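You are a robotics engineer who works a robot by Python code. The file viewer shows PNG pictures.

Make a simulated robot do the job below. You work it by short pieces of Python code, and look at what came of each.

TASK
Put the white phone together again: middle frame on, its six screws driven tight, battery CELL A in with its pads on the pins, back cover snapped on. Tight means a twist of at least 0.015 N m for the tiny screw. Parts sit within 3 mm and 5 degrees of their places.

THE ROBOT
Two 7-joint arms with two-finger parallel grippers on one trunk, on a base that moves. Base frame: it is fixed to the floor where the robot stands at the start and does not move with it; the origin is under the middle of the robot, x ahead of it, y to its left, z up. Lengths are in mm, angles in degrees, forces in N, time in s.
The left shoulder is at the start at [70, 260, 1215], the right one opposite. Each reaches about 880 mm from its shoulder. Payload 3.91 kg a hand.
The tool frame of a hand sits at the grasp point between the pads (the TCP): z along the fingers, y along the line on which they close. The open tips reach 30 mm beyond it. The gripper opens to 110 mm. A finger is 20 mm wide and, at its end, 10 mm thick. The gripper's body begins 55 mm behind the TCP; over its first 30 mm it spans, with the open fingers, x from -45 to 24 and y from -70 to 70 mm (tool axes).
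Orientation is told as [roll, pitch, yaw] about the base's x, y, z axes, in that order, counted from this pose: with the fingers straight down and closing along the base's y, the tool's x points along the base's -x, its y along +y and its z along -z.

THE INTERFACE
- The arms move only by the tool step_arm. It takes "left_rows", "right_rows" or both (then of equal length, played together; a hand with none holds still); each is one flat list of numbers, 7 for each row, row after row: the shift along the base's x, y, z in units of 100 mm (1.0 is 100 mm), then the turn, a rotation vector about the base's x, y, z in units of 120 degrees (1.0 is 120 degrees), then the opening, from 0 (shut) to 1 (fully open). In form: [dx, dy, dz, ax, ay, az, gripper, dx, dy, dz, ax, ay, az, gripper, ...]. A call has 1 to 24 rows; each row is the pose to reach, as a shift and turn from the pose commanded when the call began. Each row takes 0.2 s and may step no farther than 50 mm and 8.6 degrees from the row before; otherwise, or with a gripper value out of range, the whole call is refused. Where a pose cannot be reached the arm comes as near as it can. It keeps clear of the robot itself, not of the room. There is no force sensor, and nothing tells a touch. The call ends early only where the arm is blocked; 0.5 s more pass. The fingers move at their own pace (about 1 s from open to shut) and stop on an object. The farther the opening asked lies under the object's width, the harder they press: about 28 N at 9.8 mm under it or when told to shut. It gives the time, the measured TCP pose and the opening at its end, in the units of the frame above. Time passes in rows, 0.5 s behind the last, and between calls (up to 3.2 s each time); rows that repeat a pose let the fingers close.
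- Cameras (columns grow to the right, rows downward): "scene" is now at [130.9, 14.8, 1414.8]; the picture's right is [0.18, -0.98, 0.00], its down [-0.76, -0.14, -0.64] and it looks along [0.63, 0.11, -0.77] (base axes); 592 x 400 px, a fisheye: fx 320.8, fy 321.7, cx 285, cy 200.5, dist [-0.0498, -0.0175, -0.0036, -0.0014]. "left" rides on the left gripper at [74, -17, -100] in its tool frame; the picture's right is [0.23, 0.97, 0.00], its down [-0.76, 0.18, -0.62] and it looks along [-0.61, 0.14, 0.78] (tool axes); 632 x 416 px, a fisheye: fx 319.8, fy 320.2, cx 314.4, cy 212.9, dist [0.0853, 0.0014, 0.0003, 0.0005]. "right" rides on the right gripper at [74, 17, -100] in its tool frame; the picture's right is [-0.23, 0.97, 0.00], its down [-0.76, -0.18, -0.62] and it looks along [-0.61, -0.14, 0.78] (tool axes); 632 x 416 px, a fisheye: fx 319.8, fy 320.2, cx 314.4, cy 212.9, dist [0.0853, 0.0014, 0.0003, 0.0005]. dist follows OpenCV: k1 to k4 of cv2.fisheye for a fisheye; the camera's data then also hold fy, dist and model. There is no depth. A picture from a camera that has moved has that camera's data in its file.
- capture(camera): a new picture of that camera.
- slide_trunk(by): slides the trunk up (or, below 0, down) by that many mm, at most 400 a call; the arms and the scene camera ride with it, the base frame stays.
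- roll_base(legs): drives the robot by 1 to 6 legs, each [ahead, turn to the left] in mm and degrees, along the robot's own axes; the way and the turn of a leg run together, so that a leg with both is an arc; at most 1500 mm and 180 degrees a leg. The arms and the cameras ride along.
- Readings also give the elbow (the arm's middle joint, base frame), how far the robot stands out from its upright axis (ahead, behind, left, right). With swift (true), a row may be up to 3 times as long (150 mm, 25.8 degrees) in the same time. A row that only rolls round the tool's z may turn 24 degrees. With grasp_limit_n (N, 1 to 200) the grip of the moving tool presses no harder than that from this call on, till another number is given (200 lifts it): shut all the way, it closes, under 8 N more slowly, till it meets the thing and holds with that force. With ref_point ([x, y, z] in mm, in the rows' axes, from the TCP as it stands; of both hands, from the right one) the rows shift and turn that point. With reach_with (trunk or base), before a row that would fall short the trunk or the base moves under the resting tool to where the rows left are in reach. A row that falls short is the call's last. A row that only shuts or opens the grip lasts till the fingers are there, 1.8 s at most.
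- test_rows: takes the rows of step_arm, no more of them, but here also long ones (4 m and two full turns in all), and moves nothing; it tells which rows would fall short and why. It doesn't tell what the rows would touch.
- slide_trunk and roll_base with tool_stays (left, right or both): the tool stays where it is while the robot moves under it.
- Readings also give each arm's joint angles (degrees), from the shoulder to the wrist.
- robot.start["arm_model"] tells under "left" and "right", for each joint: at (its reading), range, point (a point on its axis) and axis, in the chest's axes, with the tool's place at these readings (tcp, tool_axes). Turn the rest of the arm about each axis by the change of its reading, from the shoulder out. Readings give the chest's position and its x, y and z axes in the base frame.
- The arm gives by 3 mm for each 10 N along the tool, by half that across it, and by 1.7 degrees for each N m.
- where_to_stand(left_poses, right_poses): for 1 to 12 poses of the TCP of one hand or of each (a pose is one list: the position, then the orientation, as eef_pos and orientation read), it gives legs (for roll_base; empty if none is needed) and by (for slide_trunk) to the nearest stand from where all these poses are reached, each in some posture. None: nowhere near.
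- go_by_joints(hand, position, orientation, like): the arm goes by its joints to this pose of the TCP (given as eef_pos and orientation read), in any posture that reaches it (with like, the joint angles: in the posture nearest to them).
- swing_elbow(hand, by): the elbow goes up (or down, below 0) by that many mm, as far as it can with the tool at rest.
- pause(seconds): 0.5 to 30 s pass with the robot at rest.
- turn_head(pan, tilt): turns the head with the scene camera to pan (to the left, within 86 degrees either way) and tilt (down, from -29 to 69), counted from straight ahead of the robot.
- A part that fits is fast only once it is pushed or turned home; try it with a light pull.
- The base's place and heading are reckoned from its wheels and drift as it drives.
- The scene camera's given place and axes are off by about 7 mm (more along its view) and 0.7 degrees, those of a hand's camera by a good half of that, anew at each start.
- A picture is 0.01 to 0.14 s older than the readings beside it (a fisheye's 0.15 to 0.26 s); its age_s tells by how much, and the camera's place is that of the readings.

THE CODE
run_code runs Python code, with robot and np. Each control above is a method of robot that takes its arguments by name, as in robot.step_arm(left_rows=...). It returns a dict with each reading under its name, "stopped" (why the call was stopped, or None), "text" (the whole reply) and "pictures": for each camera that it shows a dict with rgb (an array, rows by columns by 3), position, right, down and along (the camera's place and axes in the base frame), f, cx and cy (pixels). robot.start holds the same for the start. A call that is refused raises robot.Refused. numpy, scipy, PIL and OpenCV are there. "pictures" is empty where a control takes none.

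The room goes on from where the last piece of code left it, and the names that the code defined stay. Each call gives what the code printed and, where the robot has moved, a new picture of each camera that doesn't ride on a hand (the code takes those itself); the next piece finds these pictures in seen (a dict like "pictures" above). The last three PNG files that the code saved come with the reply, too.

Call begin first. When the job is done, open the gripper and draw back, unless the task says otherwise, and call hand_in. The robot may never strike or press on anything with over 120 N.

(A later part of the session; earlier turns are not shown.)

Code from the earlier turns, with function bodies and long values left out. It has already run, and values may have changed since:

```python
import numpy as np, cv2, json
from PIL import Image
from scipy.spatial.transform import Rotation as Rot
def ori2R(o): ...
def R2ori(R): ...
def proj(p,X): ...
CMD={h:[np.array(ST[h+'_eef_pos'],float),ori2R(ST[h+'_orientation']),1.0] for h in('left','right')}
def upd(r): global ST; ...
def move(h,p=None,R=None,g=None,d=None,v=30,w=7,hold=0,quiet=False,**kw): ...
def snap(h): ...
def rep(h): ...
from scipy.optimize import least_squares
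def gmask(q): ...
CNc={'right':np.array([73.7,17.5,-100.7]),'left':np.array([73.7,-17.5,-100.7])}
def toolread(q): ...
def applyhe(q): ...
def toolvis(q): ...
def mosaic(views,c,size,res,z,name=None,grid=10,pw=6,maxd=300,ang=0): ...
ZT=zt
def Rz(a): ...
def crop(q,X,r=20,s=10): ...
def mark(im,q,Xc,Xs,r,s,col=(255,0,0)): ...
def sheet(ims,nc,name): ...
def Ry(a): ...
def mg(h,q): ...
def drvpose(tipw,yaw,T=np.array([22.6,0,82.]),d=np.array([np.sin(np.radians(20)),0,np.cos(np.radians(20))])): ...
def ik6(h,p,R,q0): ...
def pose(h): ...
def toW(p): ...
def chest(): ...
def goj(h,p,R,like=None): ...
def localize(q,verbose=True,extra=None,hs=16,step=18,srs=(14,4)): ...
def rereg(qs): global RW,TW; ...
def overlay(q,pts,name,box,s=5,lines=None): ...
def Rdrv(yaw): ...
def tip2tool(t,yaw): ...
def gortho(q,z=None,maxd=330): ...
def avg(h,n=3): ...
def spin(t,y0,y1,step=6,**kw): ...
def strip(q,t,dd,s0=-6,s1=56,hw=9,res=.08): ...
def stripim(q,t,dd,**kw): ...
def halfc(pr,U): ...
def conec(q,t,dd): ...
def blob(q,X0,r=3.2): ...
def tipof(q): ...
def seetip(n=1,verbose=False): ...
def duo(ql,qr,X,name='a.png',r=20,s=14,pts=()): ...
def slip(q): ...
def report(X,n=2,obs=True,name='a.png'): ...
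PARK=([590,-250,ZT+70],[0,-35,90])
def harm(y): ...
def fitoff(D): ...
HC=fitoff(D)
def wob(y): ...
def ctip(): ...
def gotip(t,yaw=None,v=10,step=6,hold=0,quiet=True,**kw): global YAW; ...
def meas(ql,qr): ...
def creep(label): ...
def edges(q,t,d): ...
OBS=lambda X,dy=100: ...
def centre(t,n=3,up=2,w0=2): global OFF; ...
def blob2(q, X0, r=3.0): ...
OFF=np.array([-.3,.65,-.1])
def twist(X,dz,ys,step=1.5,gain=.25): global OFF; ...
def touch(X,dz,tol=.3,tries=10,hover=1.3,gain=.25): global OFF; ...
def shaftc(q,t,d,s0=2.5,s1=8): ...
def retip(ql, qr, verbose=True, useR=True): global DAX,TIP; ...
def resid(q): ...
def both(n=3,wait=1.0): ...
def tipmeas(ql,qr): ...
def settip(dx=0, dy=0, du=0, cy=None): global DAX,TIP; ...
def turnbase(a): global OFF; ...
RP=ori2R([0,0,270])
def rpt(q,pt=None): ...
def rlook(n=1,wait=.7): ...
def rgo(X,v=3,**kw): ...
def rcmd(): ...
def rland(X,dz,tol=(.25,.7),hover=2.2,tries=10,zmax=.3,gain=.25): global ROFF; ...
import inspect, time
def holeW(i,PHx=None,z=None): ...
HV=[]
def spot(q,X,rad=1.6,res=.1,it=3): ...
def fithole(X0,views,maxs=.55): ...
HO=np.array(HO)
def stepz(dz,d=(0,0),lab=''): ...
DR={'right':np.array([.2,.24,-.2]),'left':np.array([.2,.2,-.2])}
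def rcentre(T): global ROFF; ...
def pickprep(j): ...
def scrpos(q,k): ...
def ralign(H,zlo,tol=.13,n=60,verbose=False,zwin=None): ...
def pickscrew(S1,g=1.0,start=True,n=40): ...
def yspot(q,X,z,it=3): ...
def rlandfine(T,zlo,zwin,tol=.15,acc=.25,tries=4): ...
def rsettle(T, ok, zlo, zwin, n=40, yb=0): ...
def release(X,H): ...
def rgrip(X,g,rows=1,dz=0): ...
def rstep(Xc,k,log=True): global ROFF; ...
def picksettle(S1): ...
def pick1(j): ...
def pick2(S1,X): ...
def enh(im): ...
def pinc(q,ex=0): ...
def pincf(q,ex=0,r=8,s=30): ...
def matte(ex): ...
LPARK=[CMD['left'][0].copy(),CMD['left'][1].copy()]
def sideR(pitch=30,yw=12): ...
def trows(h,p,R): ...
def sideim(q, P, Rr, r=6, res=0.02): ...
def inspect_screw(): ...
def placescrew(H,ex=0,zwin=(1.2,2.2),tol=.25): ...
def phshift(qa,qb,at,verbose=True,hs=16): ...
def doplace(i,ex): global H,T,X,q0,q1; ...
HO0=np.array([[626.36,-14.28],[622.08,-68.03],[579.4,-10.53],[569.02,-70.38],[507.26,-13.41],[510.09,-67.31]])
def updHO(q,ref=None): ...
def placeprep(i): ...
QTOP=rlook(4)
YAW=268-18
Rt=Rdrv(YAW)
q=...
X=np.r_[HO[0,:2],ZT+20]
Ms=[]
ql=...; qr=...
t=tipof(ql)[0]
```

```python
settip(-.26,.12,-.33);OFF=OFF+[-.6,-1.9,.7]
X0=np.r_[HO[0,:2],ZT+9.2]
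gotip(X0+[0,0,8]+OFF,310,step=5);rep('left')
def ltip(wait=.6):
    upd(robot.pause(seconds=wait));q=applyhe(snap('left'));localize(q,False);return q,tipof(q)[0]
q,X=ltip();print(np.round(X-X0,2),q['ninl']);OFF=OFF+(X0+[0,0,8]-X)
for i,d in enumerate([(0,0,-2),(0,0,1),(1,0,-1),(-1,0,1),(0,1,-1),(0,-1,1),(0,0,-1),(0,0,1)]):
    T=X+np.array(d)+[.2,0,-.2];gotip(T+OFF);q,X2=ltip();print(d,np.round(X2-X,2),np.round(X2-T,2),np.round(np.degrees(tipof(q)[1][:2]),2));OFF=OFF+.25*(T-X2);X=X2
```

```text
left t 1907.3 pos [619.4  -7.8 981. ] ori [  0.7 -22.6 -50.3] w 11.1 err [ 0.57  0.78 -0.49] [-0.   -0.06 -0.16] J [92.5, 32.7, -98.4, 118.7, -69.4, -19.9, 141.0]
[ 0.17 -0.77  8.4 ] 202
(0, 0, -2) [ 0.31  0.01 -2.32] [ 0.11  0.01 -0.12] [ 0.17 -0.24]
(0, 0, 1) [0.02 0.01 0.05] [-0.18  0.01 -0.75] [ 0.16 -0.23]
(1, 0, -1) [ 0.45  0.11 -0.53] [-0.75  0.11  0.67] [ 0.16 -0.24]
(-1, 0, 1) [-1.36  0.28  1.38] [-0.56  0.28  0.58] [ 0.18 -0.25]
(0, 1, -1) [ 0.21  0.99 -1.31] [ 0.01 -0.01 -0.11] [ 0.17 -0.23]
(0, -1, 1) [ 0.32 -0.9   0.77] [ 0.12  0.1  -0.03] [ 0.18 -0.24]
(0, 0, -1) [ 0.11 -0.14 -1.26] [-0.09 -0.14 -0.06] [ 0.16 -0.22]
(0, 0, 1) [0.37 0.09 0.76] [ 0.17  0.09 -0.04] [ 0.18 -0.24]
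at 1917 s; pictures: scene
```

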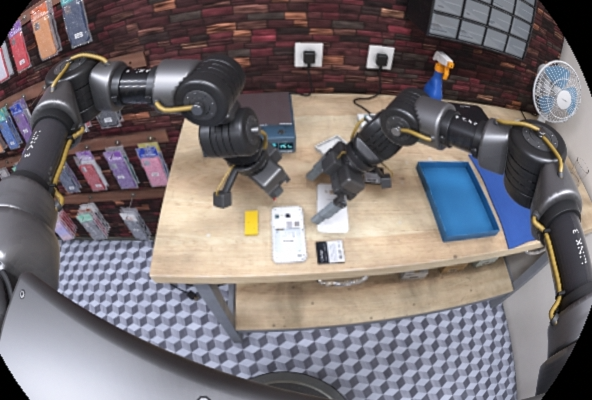

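```python
RLL=Rz(-3.5);DR['left']=np.array([.27,0,-.26])
def lstep(Xc,k,log=True):
    global OFF
    T=Xc+DR['left']+RLL@np.array(k,float);gotip(T+OFF);q,X=ltip();d=RLL.T@(X-Xc)
    if log:
        if np.linalg.norm(d)>.18:
            OFF=OFF+.2*(T-X);r=RLL.T@(X-Xc-DR['left']);r-=np.round(r)
            if np.abs(r).max()<.2: DR['left']=DR['left']+.15*(RLL@r)
        else: OFF=OFF+.3*(RLL@np.array(k,float))
    return q,X
def lalign(H,zlo=1.2,tol=.3,n=14,X=None):
    if X is None: q,X=ltip()
    for i in range(n):
        f=X+DR['left']-H;z=X[2]-H[2]
        if np.hypot(*f[:2])<tol and zlo<=z<zlo+3: break
        k=-np.round(RLL.T@(X+2*DR['left']-H));k[2]=1 if z<zlo+1.3 else -max(1,int(z-zlo-1))
        q,X=lstep(X,k)
    print('lalign',i,np.round(X+DR['left']-H,2));return X
X=lalign(X0,tol=.45)
kz=-np.ceil(X[2]-X0[2]+DR['left'][2]+.7);print(X[2]-X0[2]+DR['left'][2]+kz)
q,X=lstep(X,[0,0,kz],log=False);print(np.round(X-X0,2))
ql,qr=both(2,.5);duo(ql,qr,X0,'a.png',pts=[tipof(ql)[0]],r=14,s=20)
```

```text
lalign 1 [ 0.2  -0.12  1.76]
-1.2394127043071512
[ 0.22 -0.22 -0.15]
at 1920 s; pictures: scene, a.png
```

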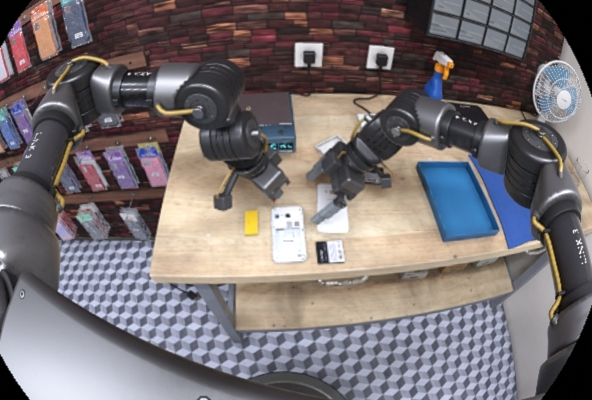

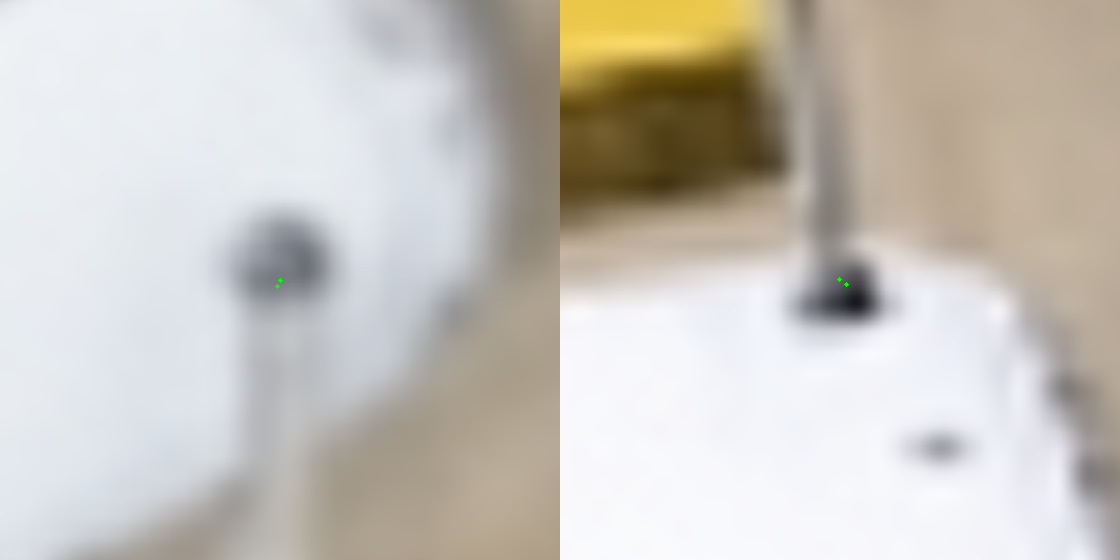

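```python
t0=time.time();QR0=qr
for y in (280,250,220,190,160):
    gotip(X0+[0,0,-1.3]+OFF,y,step=2);q,X=ltip(.5);e=X-X0;t,d=tipof(q)
    print(y,np.round(e,2),'tilt',np.round(np.degrees(d[:2]),2),'own',np.round(edges(q,t,d)[:2],2));OFF[:2]-=.25*e[:2]
ql,qr=both(2,.5);duo(ql,qr,X0,'a.png',pts=[tipof(ql)[0]],r=14,s=20);print(time.time()-t0)
phshift(QR0,qr,X0)
```

```text
280 [ 0.44  0.01 -0.57] tilt [-0.05 -0.43] own [ 0.02 33.23]
250 [0.56 0.21 0.05] tilt [-0.31 -0.14] own [-0.11 33.18]
220 [0.69 0.71 0.07] tilt [-0.17 -0.39] own [-0.27 33.14]
190 [-0.13  0.14  0.04] tilt [-0.16 -0.01] own [-0.09 33.01]
160 [-0.17  0.22 -0.08] tilt [-0.09  0.13] own [-0.13 33.04]
60.83550715446472
phone shift [ 0.07 -0.03 -0.12] n 24 med 0.048
at 1940 s; pictures: scene, a.png
```

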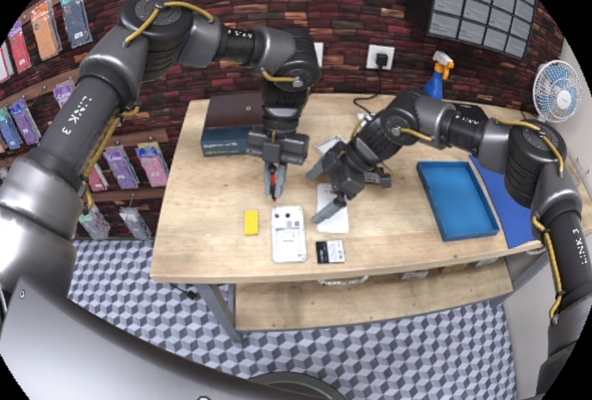

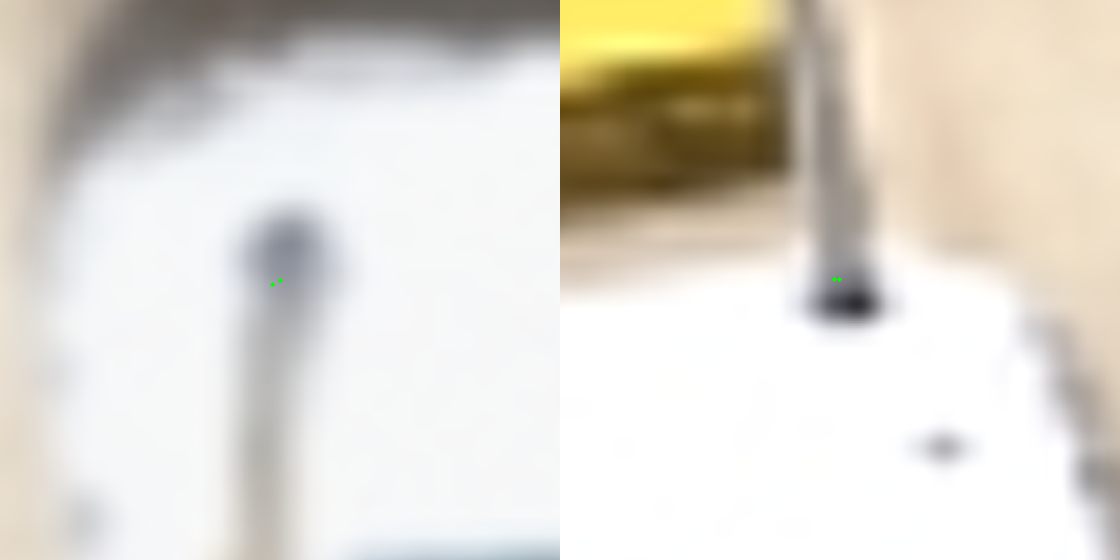

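```python
gotip(X0+[0,0,-2.3]+OFF);q,X=ltip(.5);t,d=tipof(q);print(np.round(X-X0,2),np.round(edges(q,t,d)[:2],2))
gotip(X0+[0,0,5]+OFF);gotip(X0+[0,0,11]+OFF,180,step=2)
Ms=[]
for i in range(2):
    ql,qr=both(2,.5);Ms.append(tipmeas(ql,qr));print(np.round(Ms[-1],2),np.round(tipof(ql)[0]-X0,2))
def scr_im(q,Xs,r=10,s=24):
    c=np.r_[Xs[:2],ZT+8.2];return mark(crop(q,c,r,s),q,c,np.array([np.r_[Xs[:2],ZT+7.2+k] for k in (0,1,2,3)]),r,s)[::-1,::-1]
sheet([scr_im(qr,HO[i]) for i in (0,1,2)],3,'a.png')
```

```text
[-0.2   0.27 -0.11] [-0.12 33.02]
[ 0.26 37.01  0.64 -0.12 33.01  0.33] [-0.18  0.78 10.25]
[ 0.25 37.11  0.46 -0.11 33.    0.39] [-0.04  0.8  10.33]
at 1945 s; pictures: scene, a.png
```

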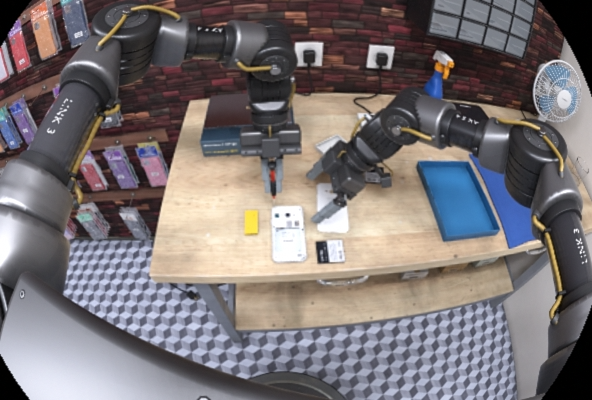

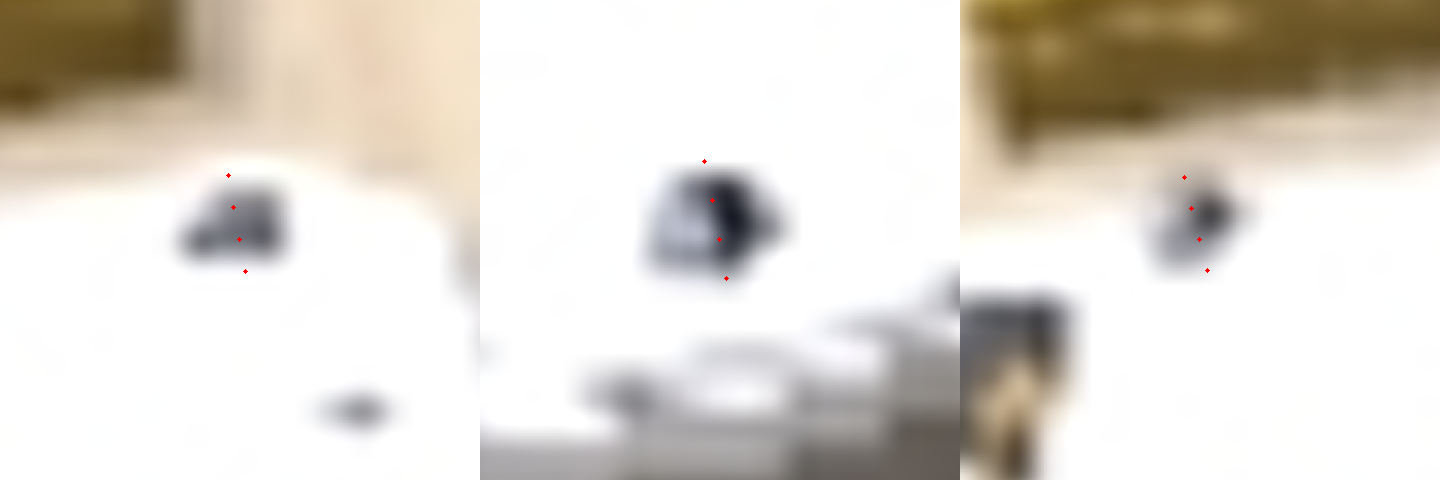

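```python
settip(.38,0,0)
gotip(X0+[0,0,6]+OFF,280,step=3);q,X=ltip();t,d=tipof(q);print(np.round(X-X0,2),np.round(edges(q,t,d)[:2],2));OFF=OFF+.7*(X0+[0,0,6]-X)
X=lalign(X0,tol=.25)
kz=-np.ceil(X[2]-X0[2]+DR['left'][2]+.7);q,X=lstep(X,[0,0,kz],log=False);print(np.round(X-X0,2))
for y in range(272,160,-8):
    gotip(X0+[0,0,-1.6]+OFF,y,step=8);q,X=ltip(.5);e=X-X0;t,d=tipof(q)
    print(y,np.round(e,2),'tilt',np.round(np.degrees(d[:2]),2),'own',np.round(edges(q,t,d)[:2],2));OFF[:2]-=.2*e[:2]
ql,qr=both(2,.5);duo(ql,qr,X0,'a.png',pts=[tipof(ql)[0]],r=14,s=20)
phshift(QR0,qr,X0)
```

```text
[ 0.59 -0.52  5.42] [ 0.01 33.16]
lalign 5 [-0.01  0.01  2.51]
[-0.06  1.09 -1.31]
272 [ 0.49  0.43 -1.64] tilt [-0.1  -0.12] own [-0.1  33.17]
264 [ 0.67 -0.12 -1.27] tilt [-0.03 -0.07] own [-0.15 33.17]
256 [ 0.17  0.66 -1.13] tilt [-0.2  -0.06] own [-0.12 33.14]
248 [-0.37  0.97 -1.13] tilt [-0.19 -0.04] own [-0.08 33.15]
240 [-1.13  0.8  -1.17] tilt [-0.15 -0.05] own [ 0.06 33.12]
232 [-0.87  0.65 -1.13] tilt [-0.22 -0.05] own [-0.   33.12]
224 [-0.64  0.74 -1.13] tilt [-0.31 -0.1 ] own [-0.25 33.09]
216 [-0.46 -1.19 -1.23] tilt [-0.05 -0.08] own [-0.24 33.08]
208 [ 0.07 -0.02 -1.18] tilt [-0.1  -0.29] own [-0.12 33.07]
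200 [ 0.04 -0.21 -1.17] tilt [-0.12  0.25] own [-0.13 33.08]
192 [ 0.23 -0.06 -1.23] tilt [-0.23  0.06] own [-0.1  33.06]
184 [ 0.54 -0.54 -1.19] tilt [-0.25  0.09] own [-0.09 33.05]
176 [-0.66 -0.74 -1.25] tilt [-0.35  0.02] own [-0.1  33.02]
168 [-0.01 -0.76 -1.22] tilt [-0.01  0.01] own [-0.18 33.04]
phone shift [ 1.35 -3.3  -1.62] n 8 med 0.084
at 1978 s; pictures: scene, a.png
```

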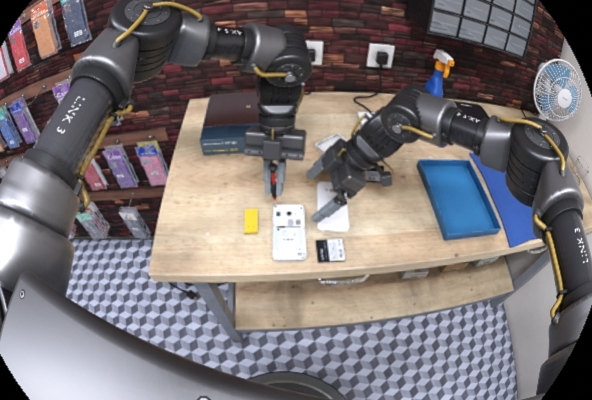

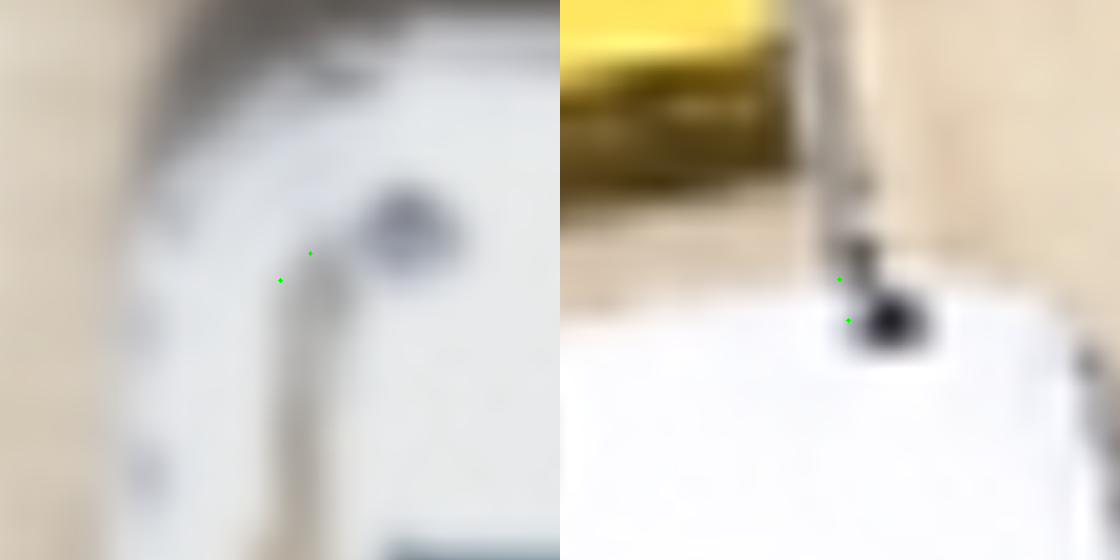

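```python
gotip(X0+[0,0,6]+OFF);gotip(X0+[0,0,25]+OFF,180,step=2)
im=mosaic(HV[:3]+HV[5:],(566,-41),(145,80),.11,ZT+8.0,'a.png',grid=10)
ql=avg('left',3);localize(ql)
Image.fromarray(cv2.resize(ql['rgb'],None,fx=2,fy=2,interpolation=cv2.INTER_CUBIC)).save('b.png')
```

```text
loc left n 330 inl 304 med 0.13 tcp [632.01 -13.7  997.24] ori [  0.56 -23.2  179.55] vs read [-0.43  0.45 -0.84]
at 1981 s; pictures: scene, a.png, b.png
```

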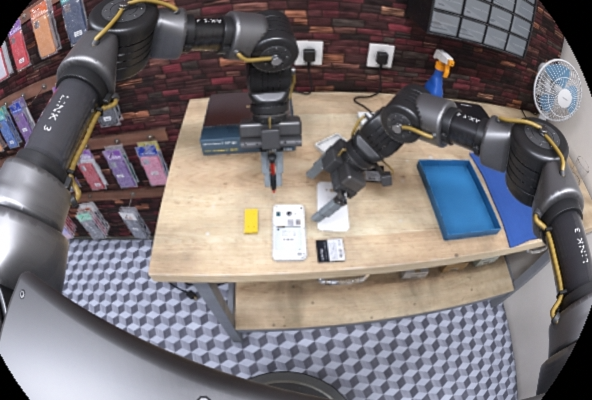

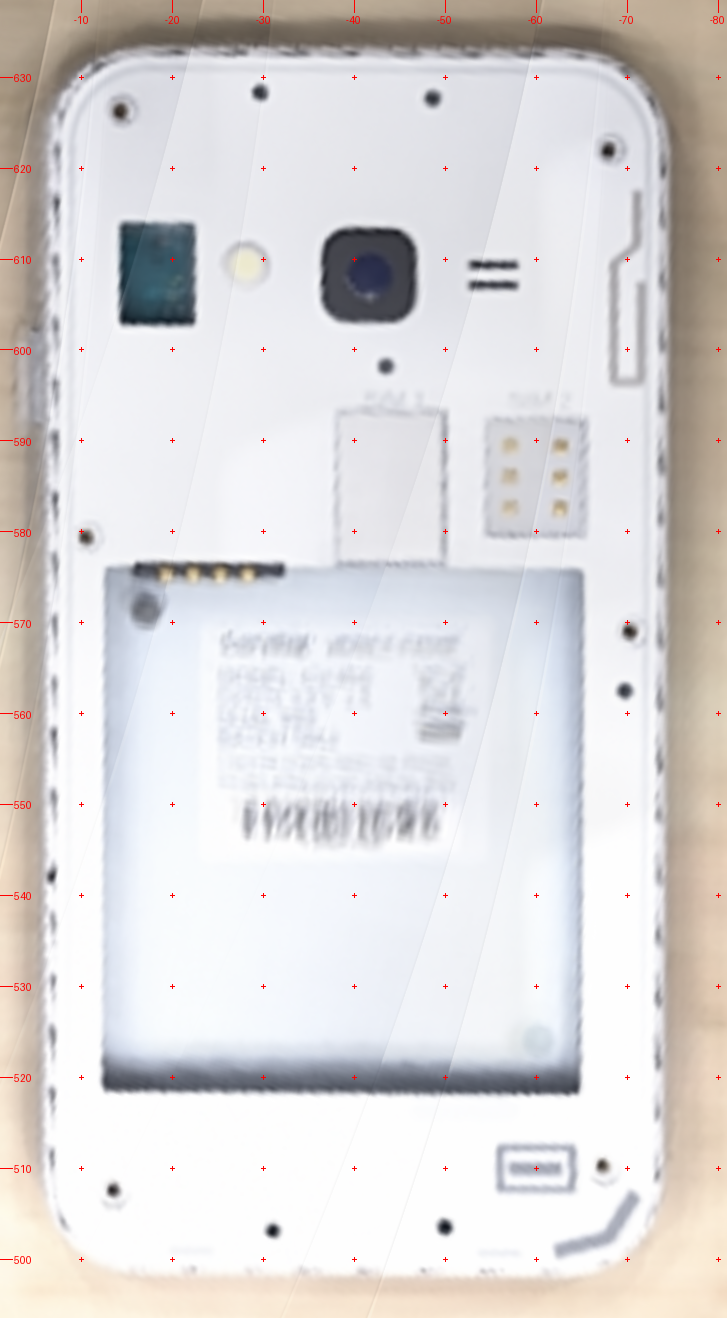

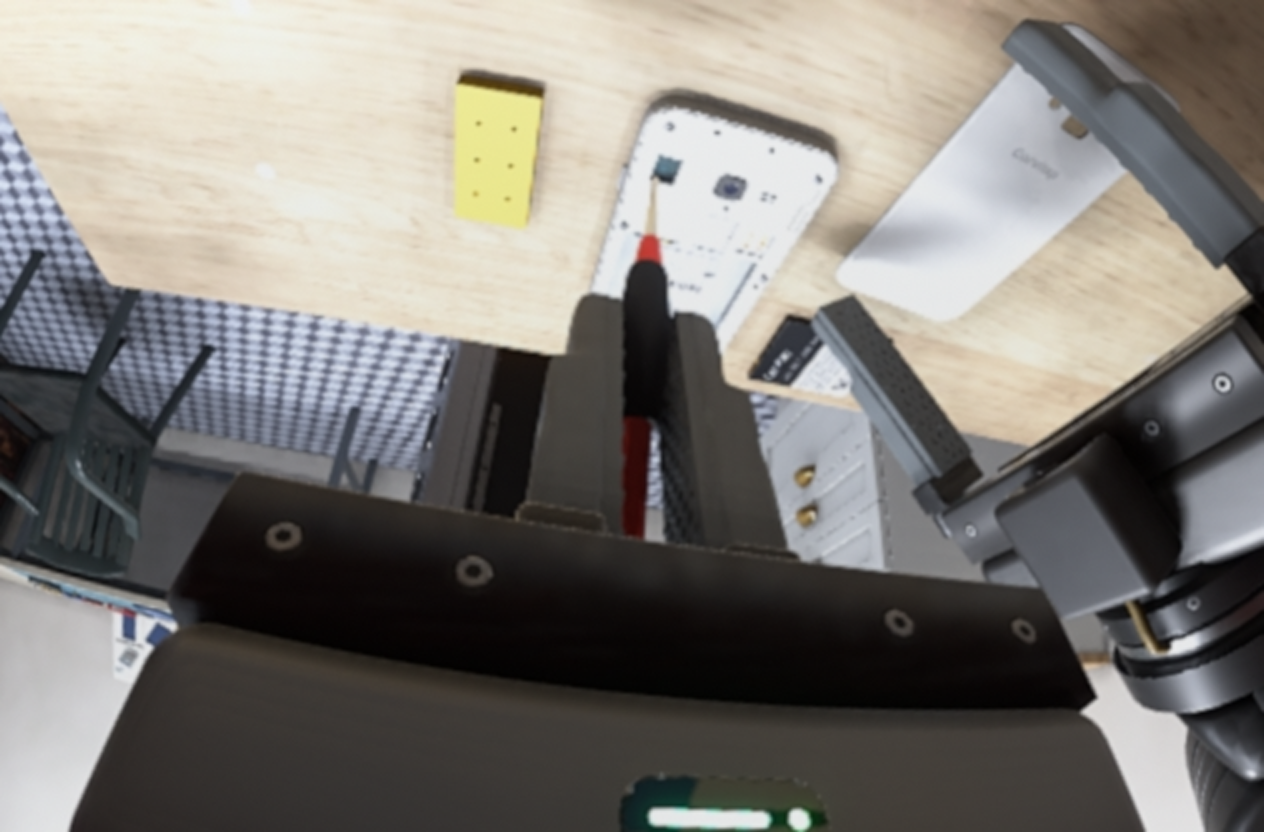

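```python
DEC=[]
for xy in [(628.3,-29.7),(627.7,-48.6),(598.2,-43.5),(562.5,-69.8),(503.2,-31.1),(503.6,-50.0)]:
    X,e=fithole(np.r_[xy,ZT+8],HV);DEC.append(X);print(np.round(X-[0,0,ZT],2),round(e,3))
DEC=np.array(DEC);DEC[:,2]=np.median(DEC[:,2]);PC=HO0.mean(0)
PS_=np.array([-.4,-2.,-1.5])   # phone shift (x,y,deg) about PC, from the pose of HV
def onphone(P,s=None):
    s=PS_ if s is None else s;P=np.array(P,float).reshape(-1,np.shape(P)[-1]).copy();P[:,:2]=(P[:,:2]-PC)@Rz(s[2])[:2,:2].T+PC+s[:2];return P
def drvmask(q,X):
    # False where the driver hides the point
    if q['cam']!='left': return True
    t,d=tipof(q);u=proj(q,X)[0];ss=np.arange(-1,60,1.5);a=proj(q,t-ss[:,None]*d);return bool((np.linalg.norm(a-u,axis=1)>np.interp(ss,[0,24,40],[6,8,18])).all())
def track(q,coarse=0,verbose=False):
    global PS_
    gm=cv2.erode(gmask(q),np.ones((9,9),np.uint8),borderValue=0)
    def vis(X):
        u=proj(q,X)[0];return 6<u[0]<625 and 6<u[1]<409 and gm[int(u[1]),int(u[0])]>0 and drvmask(q,X)
    s=PS_.copy();idx=[i for i,X in enumerate(onphone(DEC,s)) if vis(X)]
    if len(idx)<2: print('track: few marks');return None
    if coarse:
        g=q['rgb'].astype(np.float32).mean(2);dk=cv2.GaussianBlur(g,(0,0),3)-cv2.GaussianBlur(g,(0,0),1);best=(-1e9,s)
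        gx=np.arange(-coarse,coarse+.01,.5);A,B=np.meshgrid(gx,gx);c=onphone(DEC[idx],s).mean(0)
        for a in np.arange(-coarse*1.5,coarse*1.5+.01,.5):
            s1=s+[0,0,a];s1[:2]+=(c-onphone(DEC[idx],s1).mean(0))[:2];P=onphone(DEC[idx],s1)
            Pg=P[None]+np.c_[A.ravel(),B.ravel(),0*A.ravel()][:,None];uv=proj(q,Pg.reshape(-1,3)).astype(np.float32)
            v=cv2.remap(dk,uv[:,0].reshape(-1,len(idx)),uv[:,1].reshape(-1,len(idx)),cv2.INTER_LINEAR);v=np.minimum(v,15).sum(1)+np.minimum(v,15).min(1);j=v.argmax()
            if v[j]>best[0]: best=(v[j],s1+[A.ravel()[j],B.ravel()[j],0])
        s=best[1]
    A=[];B=[]
    for i in idx:
        r=spot(q,onphone(DEC[i],s)[0],rad=1.8)
        if r is not None and r[1]>35: A.append(DEC[i]);B.append(r[0][:2])
    if len(A)<2: print('track: lost');return None
    A=np.array(A);B=np.array(B)
    so=least_squares(lambda x:np.r_[(onphone(A,x)[:,:2]-B).ravel(),(x[2]-s[2])*.05],s,loss='cauchy',f_scale=.15)
    res=np.abs(so.fun[:-1]).max();q['tres']=res;q['tn']=len(A)
    if verbose or res>.5: print('track',so.x.round(2),'n',len(A),'res',res.round(2))
    PS_=so.x;HO[:,:2]=onphone(HO0);return so.x
track(ql,4,True);track(ql,0,True);print(HO[0])
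qr=avg('right',3);localize(qr)
sheet([mark(crop(ql,HO[0],40,8),ql,HO[0],np.vstack([onphone(DEC),np.c_[HO[:,:2],np.full(6,ZT+9)]]),40,8),scr_im(qr,HO[0],10,32)],2,'a.png')
```

```text
[628.34 -29.6    7.87] 0.066
[627.71 -48.54   8.  ] 0.054
[598.24 -43.43   7.95] 0.035
[562.53 -69.67   8.07] 0.048
[503.14 -30.94   7.93] 0.08
[503.66 -49.89   8.21] 0.081
track [-1.13 -1.75 -1.65] n 4 res 0.25
track [-1.13 -1.75 -1.65] n 4 res 0.25
[625.968 -17.695 887.731]
loc right n 94 inl 82 med 0.12 tcp [ 637.31 -112.22  929.54] ori [  0.21 -34.86  90.05] vs read [-0.52 -0.05 -0.41]
at 1981 s; pictures: scene, a.png
```

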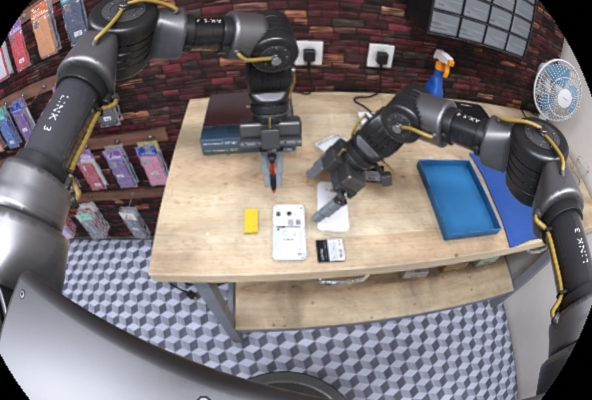

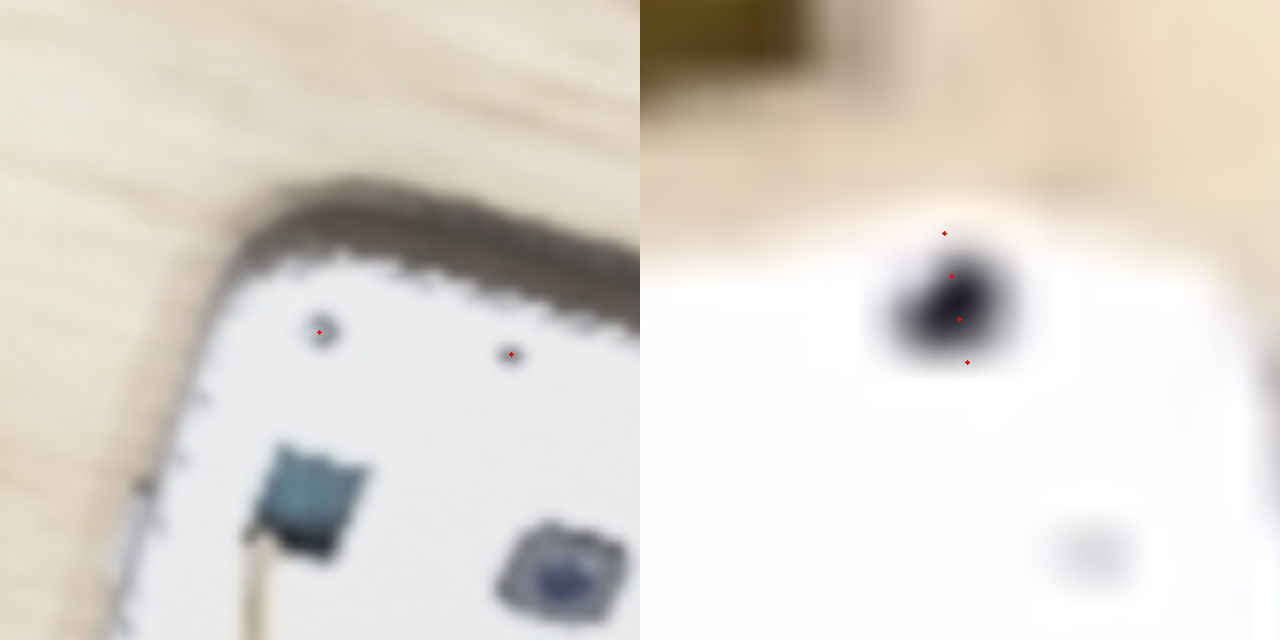

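```python
ZS=np.full(6,ZT+9.3)
def scrX(i): return np.r_[HO[i,:2],ZS[i]]
def lobs(i,wait=.5,coarse=2):
    q,X=ltip(wait);track(q,coarse);return q,X,X-scrX(i)
def land(i,tries=4,acc=.35):
    global OFF
    for t in range(tries):
        q,X,e=lobs(i);X=lalign(scrX(i),zlo=.9,tol=.25,X=X)
        kz=-np.floor(X[2]-ZS[i]+DR['left'][2]+.75);q,X=lstep(X,[0,0,kz],log=False);track(q,2);e=X-scrX(i);print('land',np.round(e,2))
        if np.hypot(*e[:2])<acc: return q,X,e
        lstep(X,[0,0,2],log=False)
    raise RuntimeError('no landing')
def lrep(i,q,X,lab=''):
    t,d=tipof(q);print(lab,'tip-scr',np.round(X-scrX(i),2),'scr',np.round(HO[i,:2],2),'ang %.2f'%PS_[2],'own',np.round(edges(q,t,d)[:2],2),q.get('tn'))
gotip(scrX(0)+[0,0,5]+OFF,260,step=3);q,X,e=lobs(0);OFF=OFF+.7*([0,0,5]-e);lrep(0,q,X)
q,X,e=land(0)
for y in range(260,170,-5):
    gotip(scrX(0)+[0,0,-2.2]+OFF,y,step=5);q,X,e=lobs(0);lrep(0,q,X,y)
    if np.hypot(*e[:2])>1.1 or e[2]<-1.0: gotip(scrX(0)+[0,0,3]+OFF);break
```

```text
tip-scr [0.19 0.59 5.19] scr [625.75 -17.88] ang -1.69 own [-0.09 33.06] 4
lalign 12 [-0.19  0.06  1.19]
land [-0.77  0.01 -0.  ]
track [-1.29 -2.2  -2.  ] n 4 res 0.63
lalign 6 [-0.17 -0.03  0.66]
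land [-0.04 -0.46  0.03]
lalign 2 [ 0.11 -0.1   1.52]
land [ 0.09 -0.2  -0.1 ]
260 tip-scr [ 0.23 -0.07 -0.11] scr [625.86 -18.06] ang -1.73 own [-0.08 33.08] 3
255 tip-scr [0.4  0.19 0.02] scr [625.77 -17.81] ang -1.80 own [-0.13 33.06] 4
250 tip-scr [0.75 0.93 0.04] scr [625.78 -18.03] ang -1.82 own [-0.1  33.04] 2
at 2021 s; pictures: scene
```

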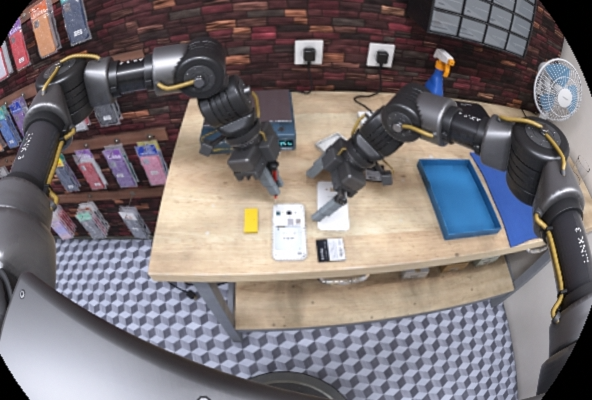

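```python
gotip(scrX(0)+[0,0,30]+OFF,v=20)
gotip([570,60,1040],270,v=30,step=4)
z=np.array([0,np.cos(np.radians(30)),-np.sin(np.radians(30))]);x=np.array([-1.,0,0]);RS2=Rz(12)@np.c_[x,np.cross(z,x),z]
CS2=np.array([560,-120,1040.]);PS2=CS2-RS2@CNc['right'];print(PS2,R2ori(RS2))
move('right',d=[0,-20,70],g=0.05,quiet=True)
trows('right',PS2,RS2)
move('right',PS2,RS2,w=7)
gotip(CS2+[0,90,0]+OFF,v=30)
ql,qr=both(2);print(ql['ninl'],qr['ninl'],qr['position'],tipof(ql)[0])
Image.fromarray(cv2.resize(qr['rgb'],None,fx=2,fy=2,interpolation=cv2.INTER_CUBIC)).save('b.png')
```

```text
[615.492 -33.671 976.972] [60.  0. 12.]
every row is in reach
right t 2027.6 pos [615.4 -32.4 976.8] ori [60.   0.3 12.4] w 5.3 err [-0.09  1.26 -0.2 ] [-0.06  0.29  0.39] J [75.4, -2.1, -81.4, 52.2, -63.1, 38.3, 118.1]
localize failed 0
Traceback (most recent call last):
  File "code164", line 9, in <module>
    ql,qr=both(2);print(ql['ninl'],qr['ninl'],qr['position'],tipof(ql)[0])
                        ~~^^^^^^^^
KeyError: 'ninl'
at 2030 s; pictures: scene
```

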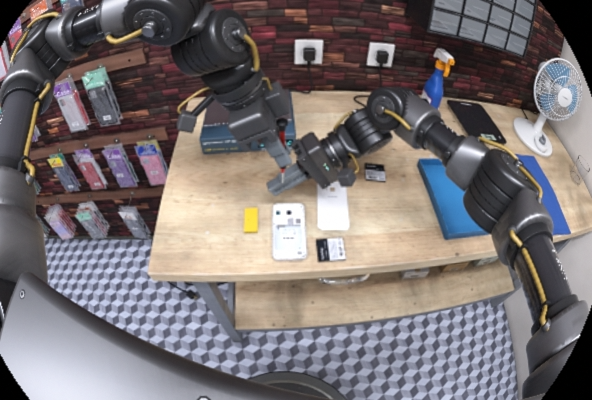

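```python
CS2=np.array([560,-120,1002.]);PS2=CS2-RS2@CNc['right']
move('right',PS2,RS2)
gotip(CS2+[0,90,0]+OFF,v=30);gotip(CS2+[0,50,0]+OFF,v=20)
ql,qr=both(2);print(ql.get('ninl'),qr.get('ninl'),qr['position'],tipof(ql)[0])
Image.fromarray(cv2.resize(qr['rgb'],None,fx=2,fy=2,interpolation=cv2.INTER_CUBIC)).save('b.png')
```

```text
right t 2030.7 pos [614.1 -33.1 940.1] ori [60.1  0.2 11.8] w 5.3 err [-1.41  0.53  1.1 ] [ 0.06  0.22 -0.21] J [73.1, -3.1, -83.8, 48.7, -61.5, 39.0, 115.0]
localize failed 4
None 33 [ 559.731 -118.722 1001.457] [ 559.339  -70.112 1003.348]
at 2034 s; pictures: scene, b.png
```

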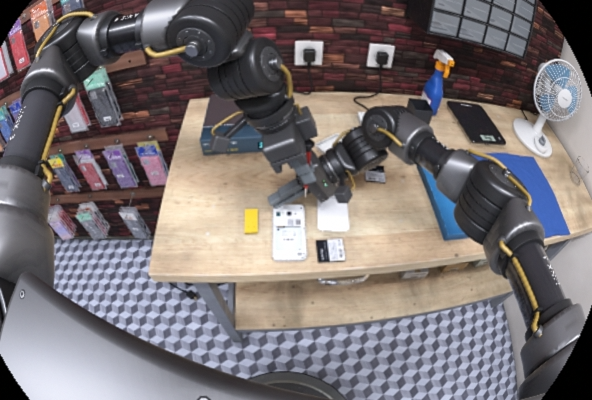

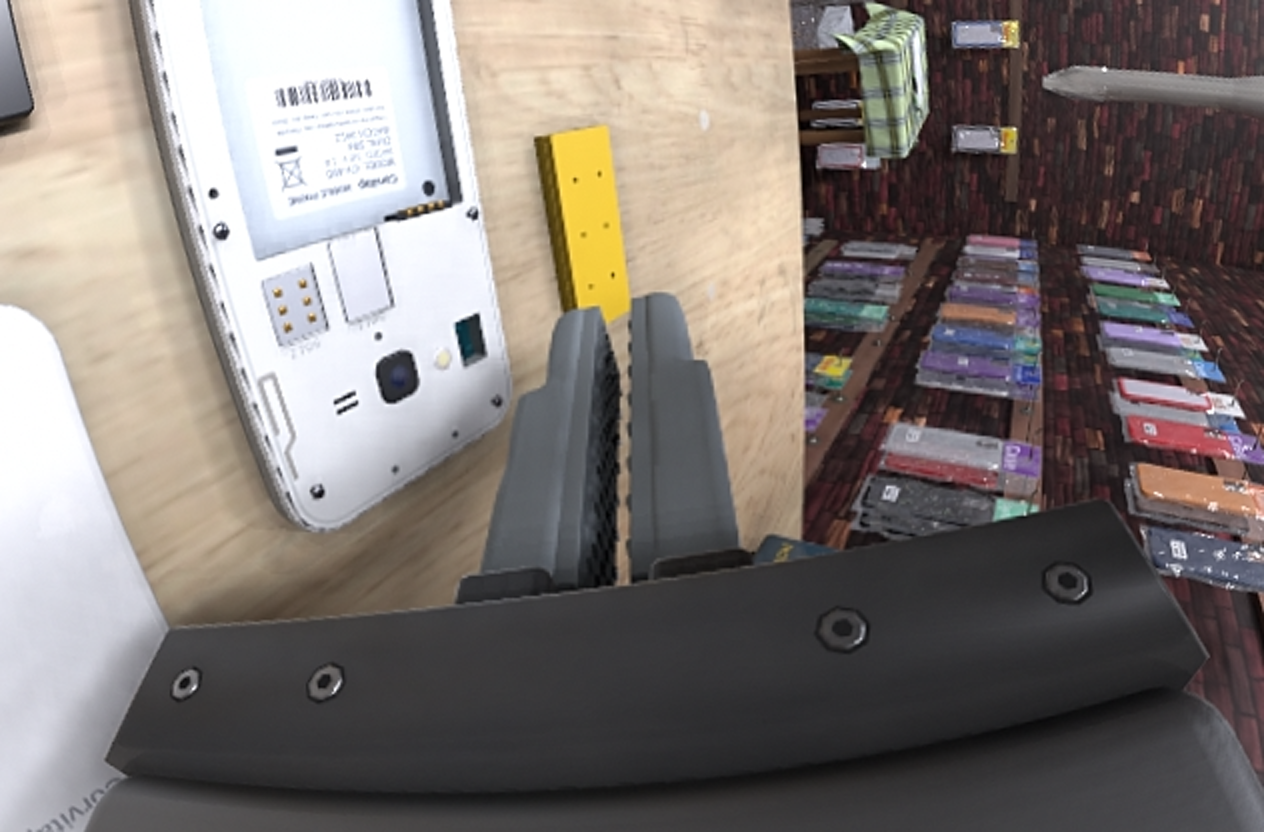

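```python
gortho.__defaults__=(None,430)
def bitim(qr,t,r=4,res=.02):
    v=t-qr['position'];a=np.cross([0,0,-1.],v);a/=np.linalg.norm(a)
    A,B=np.meshgrid(np.arange(-2.5,2.5,res),np.arange(-8,2,res));uv=proj(qr,t+A.reshape(-1,1)*a+B.reshape(-1,1)*np.array([0,0,-1.])).astype(np.float32)
    im=cv2.remap(qr['rgb'],uv[:,0].reshape(A.shape),uv[:,1].reshape(A.shape),cv2.INTER_CUBIC);im=np.clip(im*1.5,0,255).astype(np.uint8)
    for k in range(-8,2): cv2.circle(im,(int(2.5/res),int((k+8)/res)),2,(0,255,0),-1)
    return im
BV=[];ims=[]
for y in (270,292,315,247,225,202,180):
    gotip(CS2+[0,42,0]+OFF,y,step=3);ql,qr=both(3,.6);BV.append((y,ql,qr));t=tipof(ql)[0];print(y,ql.get('ninl'),qr.get('ninl'),np.round(t-CS2,2),np.round(toolvis(ql)[0]-toolread(ql)[0],2),qr['position'].round(2));ims.append(bitim(qr,t))
sheet(ims,7,'a.png')
```

```text
270 60 32 [-0.22 42.41  1.28] [-0.28  1.06  0.03] [ 559.62 -119.12 1001.34]
292 113 32 [-0.14 42.99  0.64] [-0.43  0.97 -0.88] [ 559.74 -118.81 1001.45]
315 233 33 [ 0.17 42.52  0.85] [-0.82  1.06 -0.71] [ 559.59 -119.05 1001.34]
247 50 32 [ 0.84 41.79  0.7 ] [-0.82  0.22 -0.55] [ 559.72 -118.9  1001.39]
225 50 32 [ 0.33 41.75  0.26] [ 0.16  0.56 -0.17] [ 559.66 -118.86 1001.34]
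202 24 33 [ 0.62 42.06  0.97] [0.28 0.23 0.48] [ 559.66 -118.93 1001.46]
180 84 31 [ 1.   41.31  0.73] [ 0.57  0.37 -0.27] [ 559.71 -118.87 1001.53]
at 2054 s; pictures: scene, a.png
```

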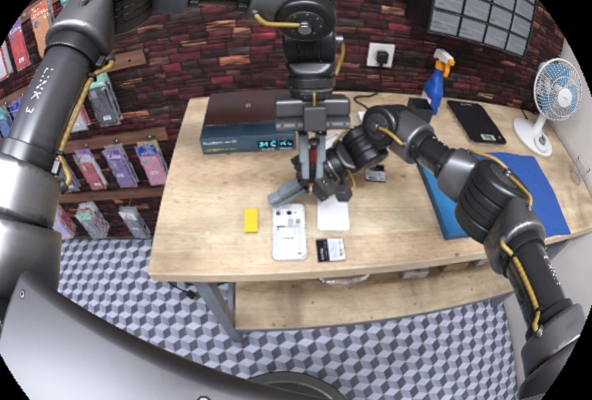

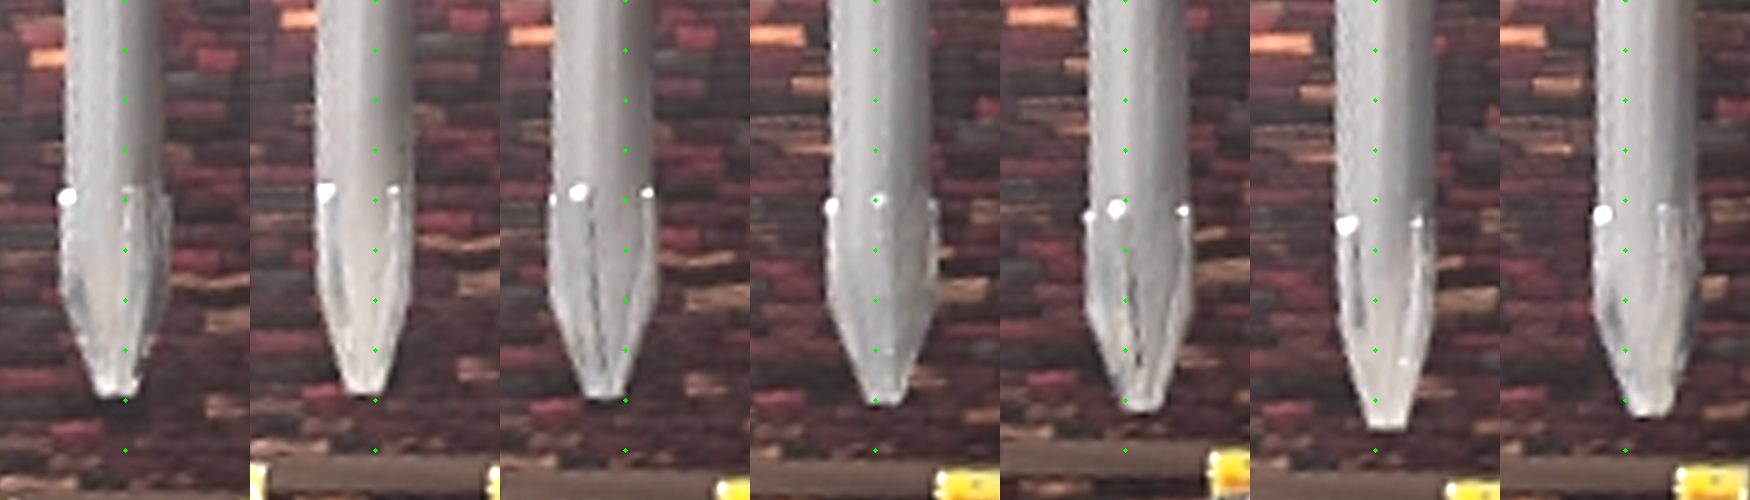

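```python
gotip([570,70,1010],270,v=30,step=4)
move('right',d=[0,-60,60],quiet=True)
RLOW=ori2R([0,-65,90])
def lowobs(X,dist=122,h=38): return np.r_[X[0],X[1]-dist,ZT+h]-RLOW@CNc['right']
pl=lowobs(scrX(0));print(pl)
trows('right',pl+[0,-20,60],RLOW)
move('right',pl+[0,-20,60],RLOW,g=1.0,w=7);move('right',pl,RLOW,v=15)
qr=rlook(3);print(qr.get('ninl'),qr['position'])
Image.fromarray(cv2.resize(qr['rgb'],None,fx=2,fy=2,interpolation=cv2.INTER_CUBIC)).save('b.png')
sheet([scr_im(qr,HO[i],16,20) for i in (0,1)],2,'a.png')
```

```text
[643.907 -23.72  943.889]
every row is in reach
right t 2062.6 pos [ 644.3  -43.  1002.9] ori [ -0.4 -64.7  90.4] w 109.8 err [ 0.39  0.72 -1.01] [-0.3  -0.17  0.03] J [78.4, 6.7, -90.9, 67.1, -34.7, 36.1, 54.7]
right t 2064.0 pos [643.7 -22.4 944.8] ori [ -0.  -64.8  89.9] w 109.8 err [-0.23  1.29  0.89] [-0.2   0.   -0.11] J [73.3, 2.2, -93.9, 59.9, -32.3, 36.7, 50.1]
32 [ 625.852 -138.43   917.849]
at 2065 s; pictures: scene, b.png, a.png
```

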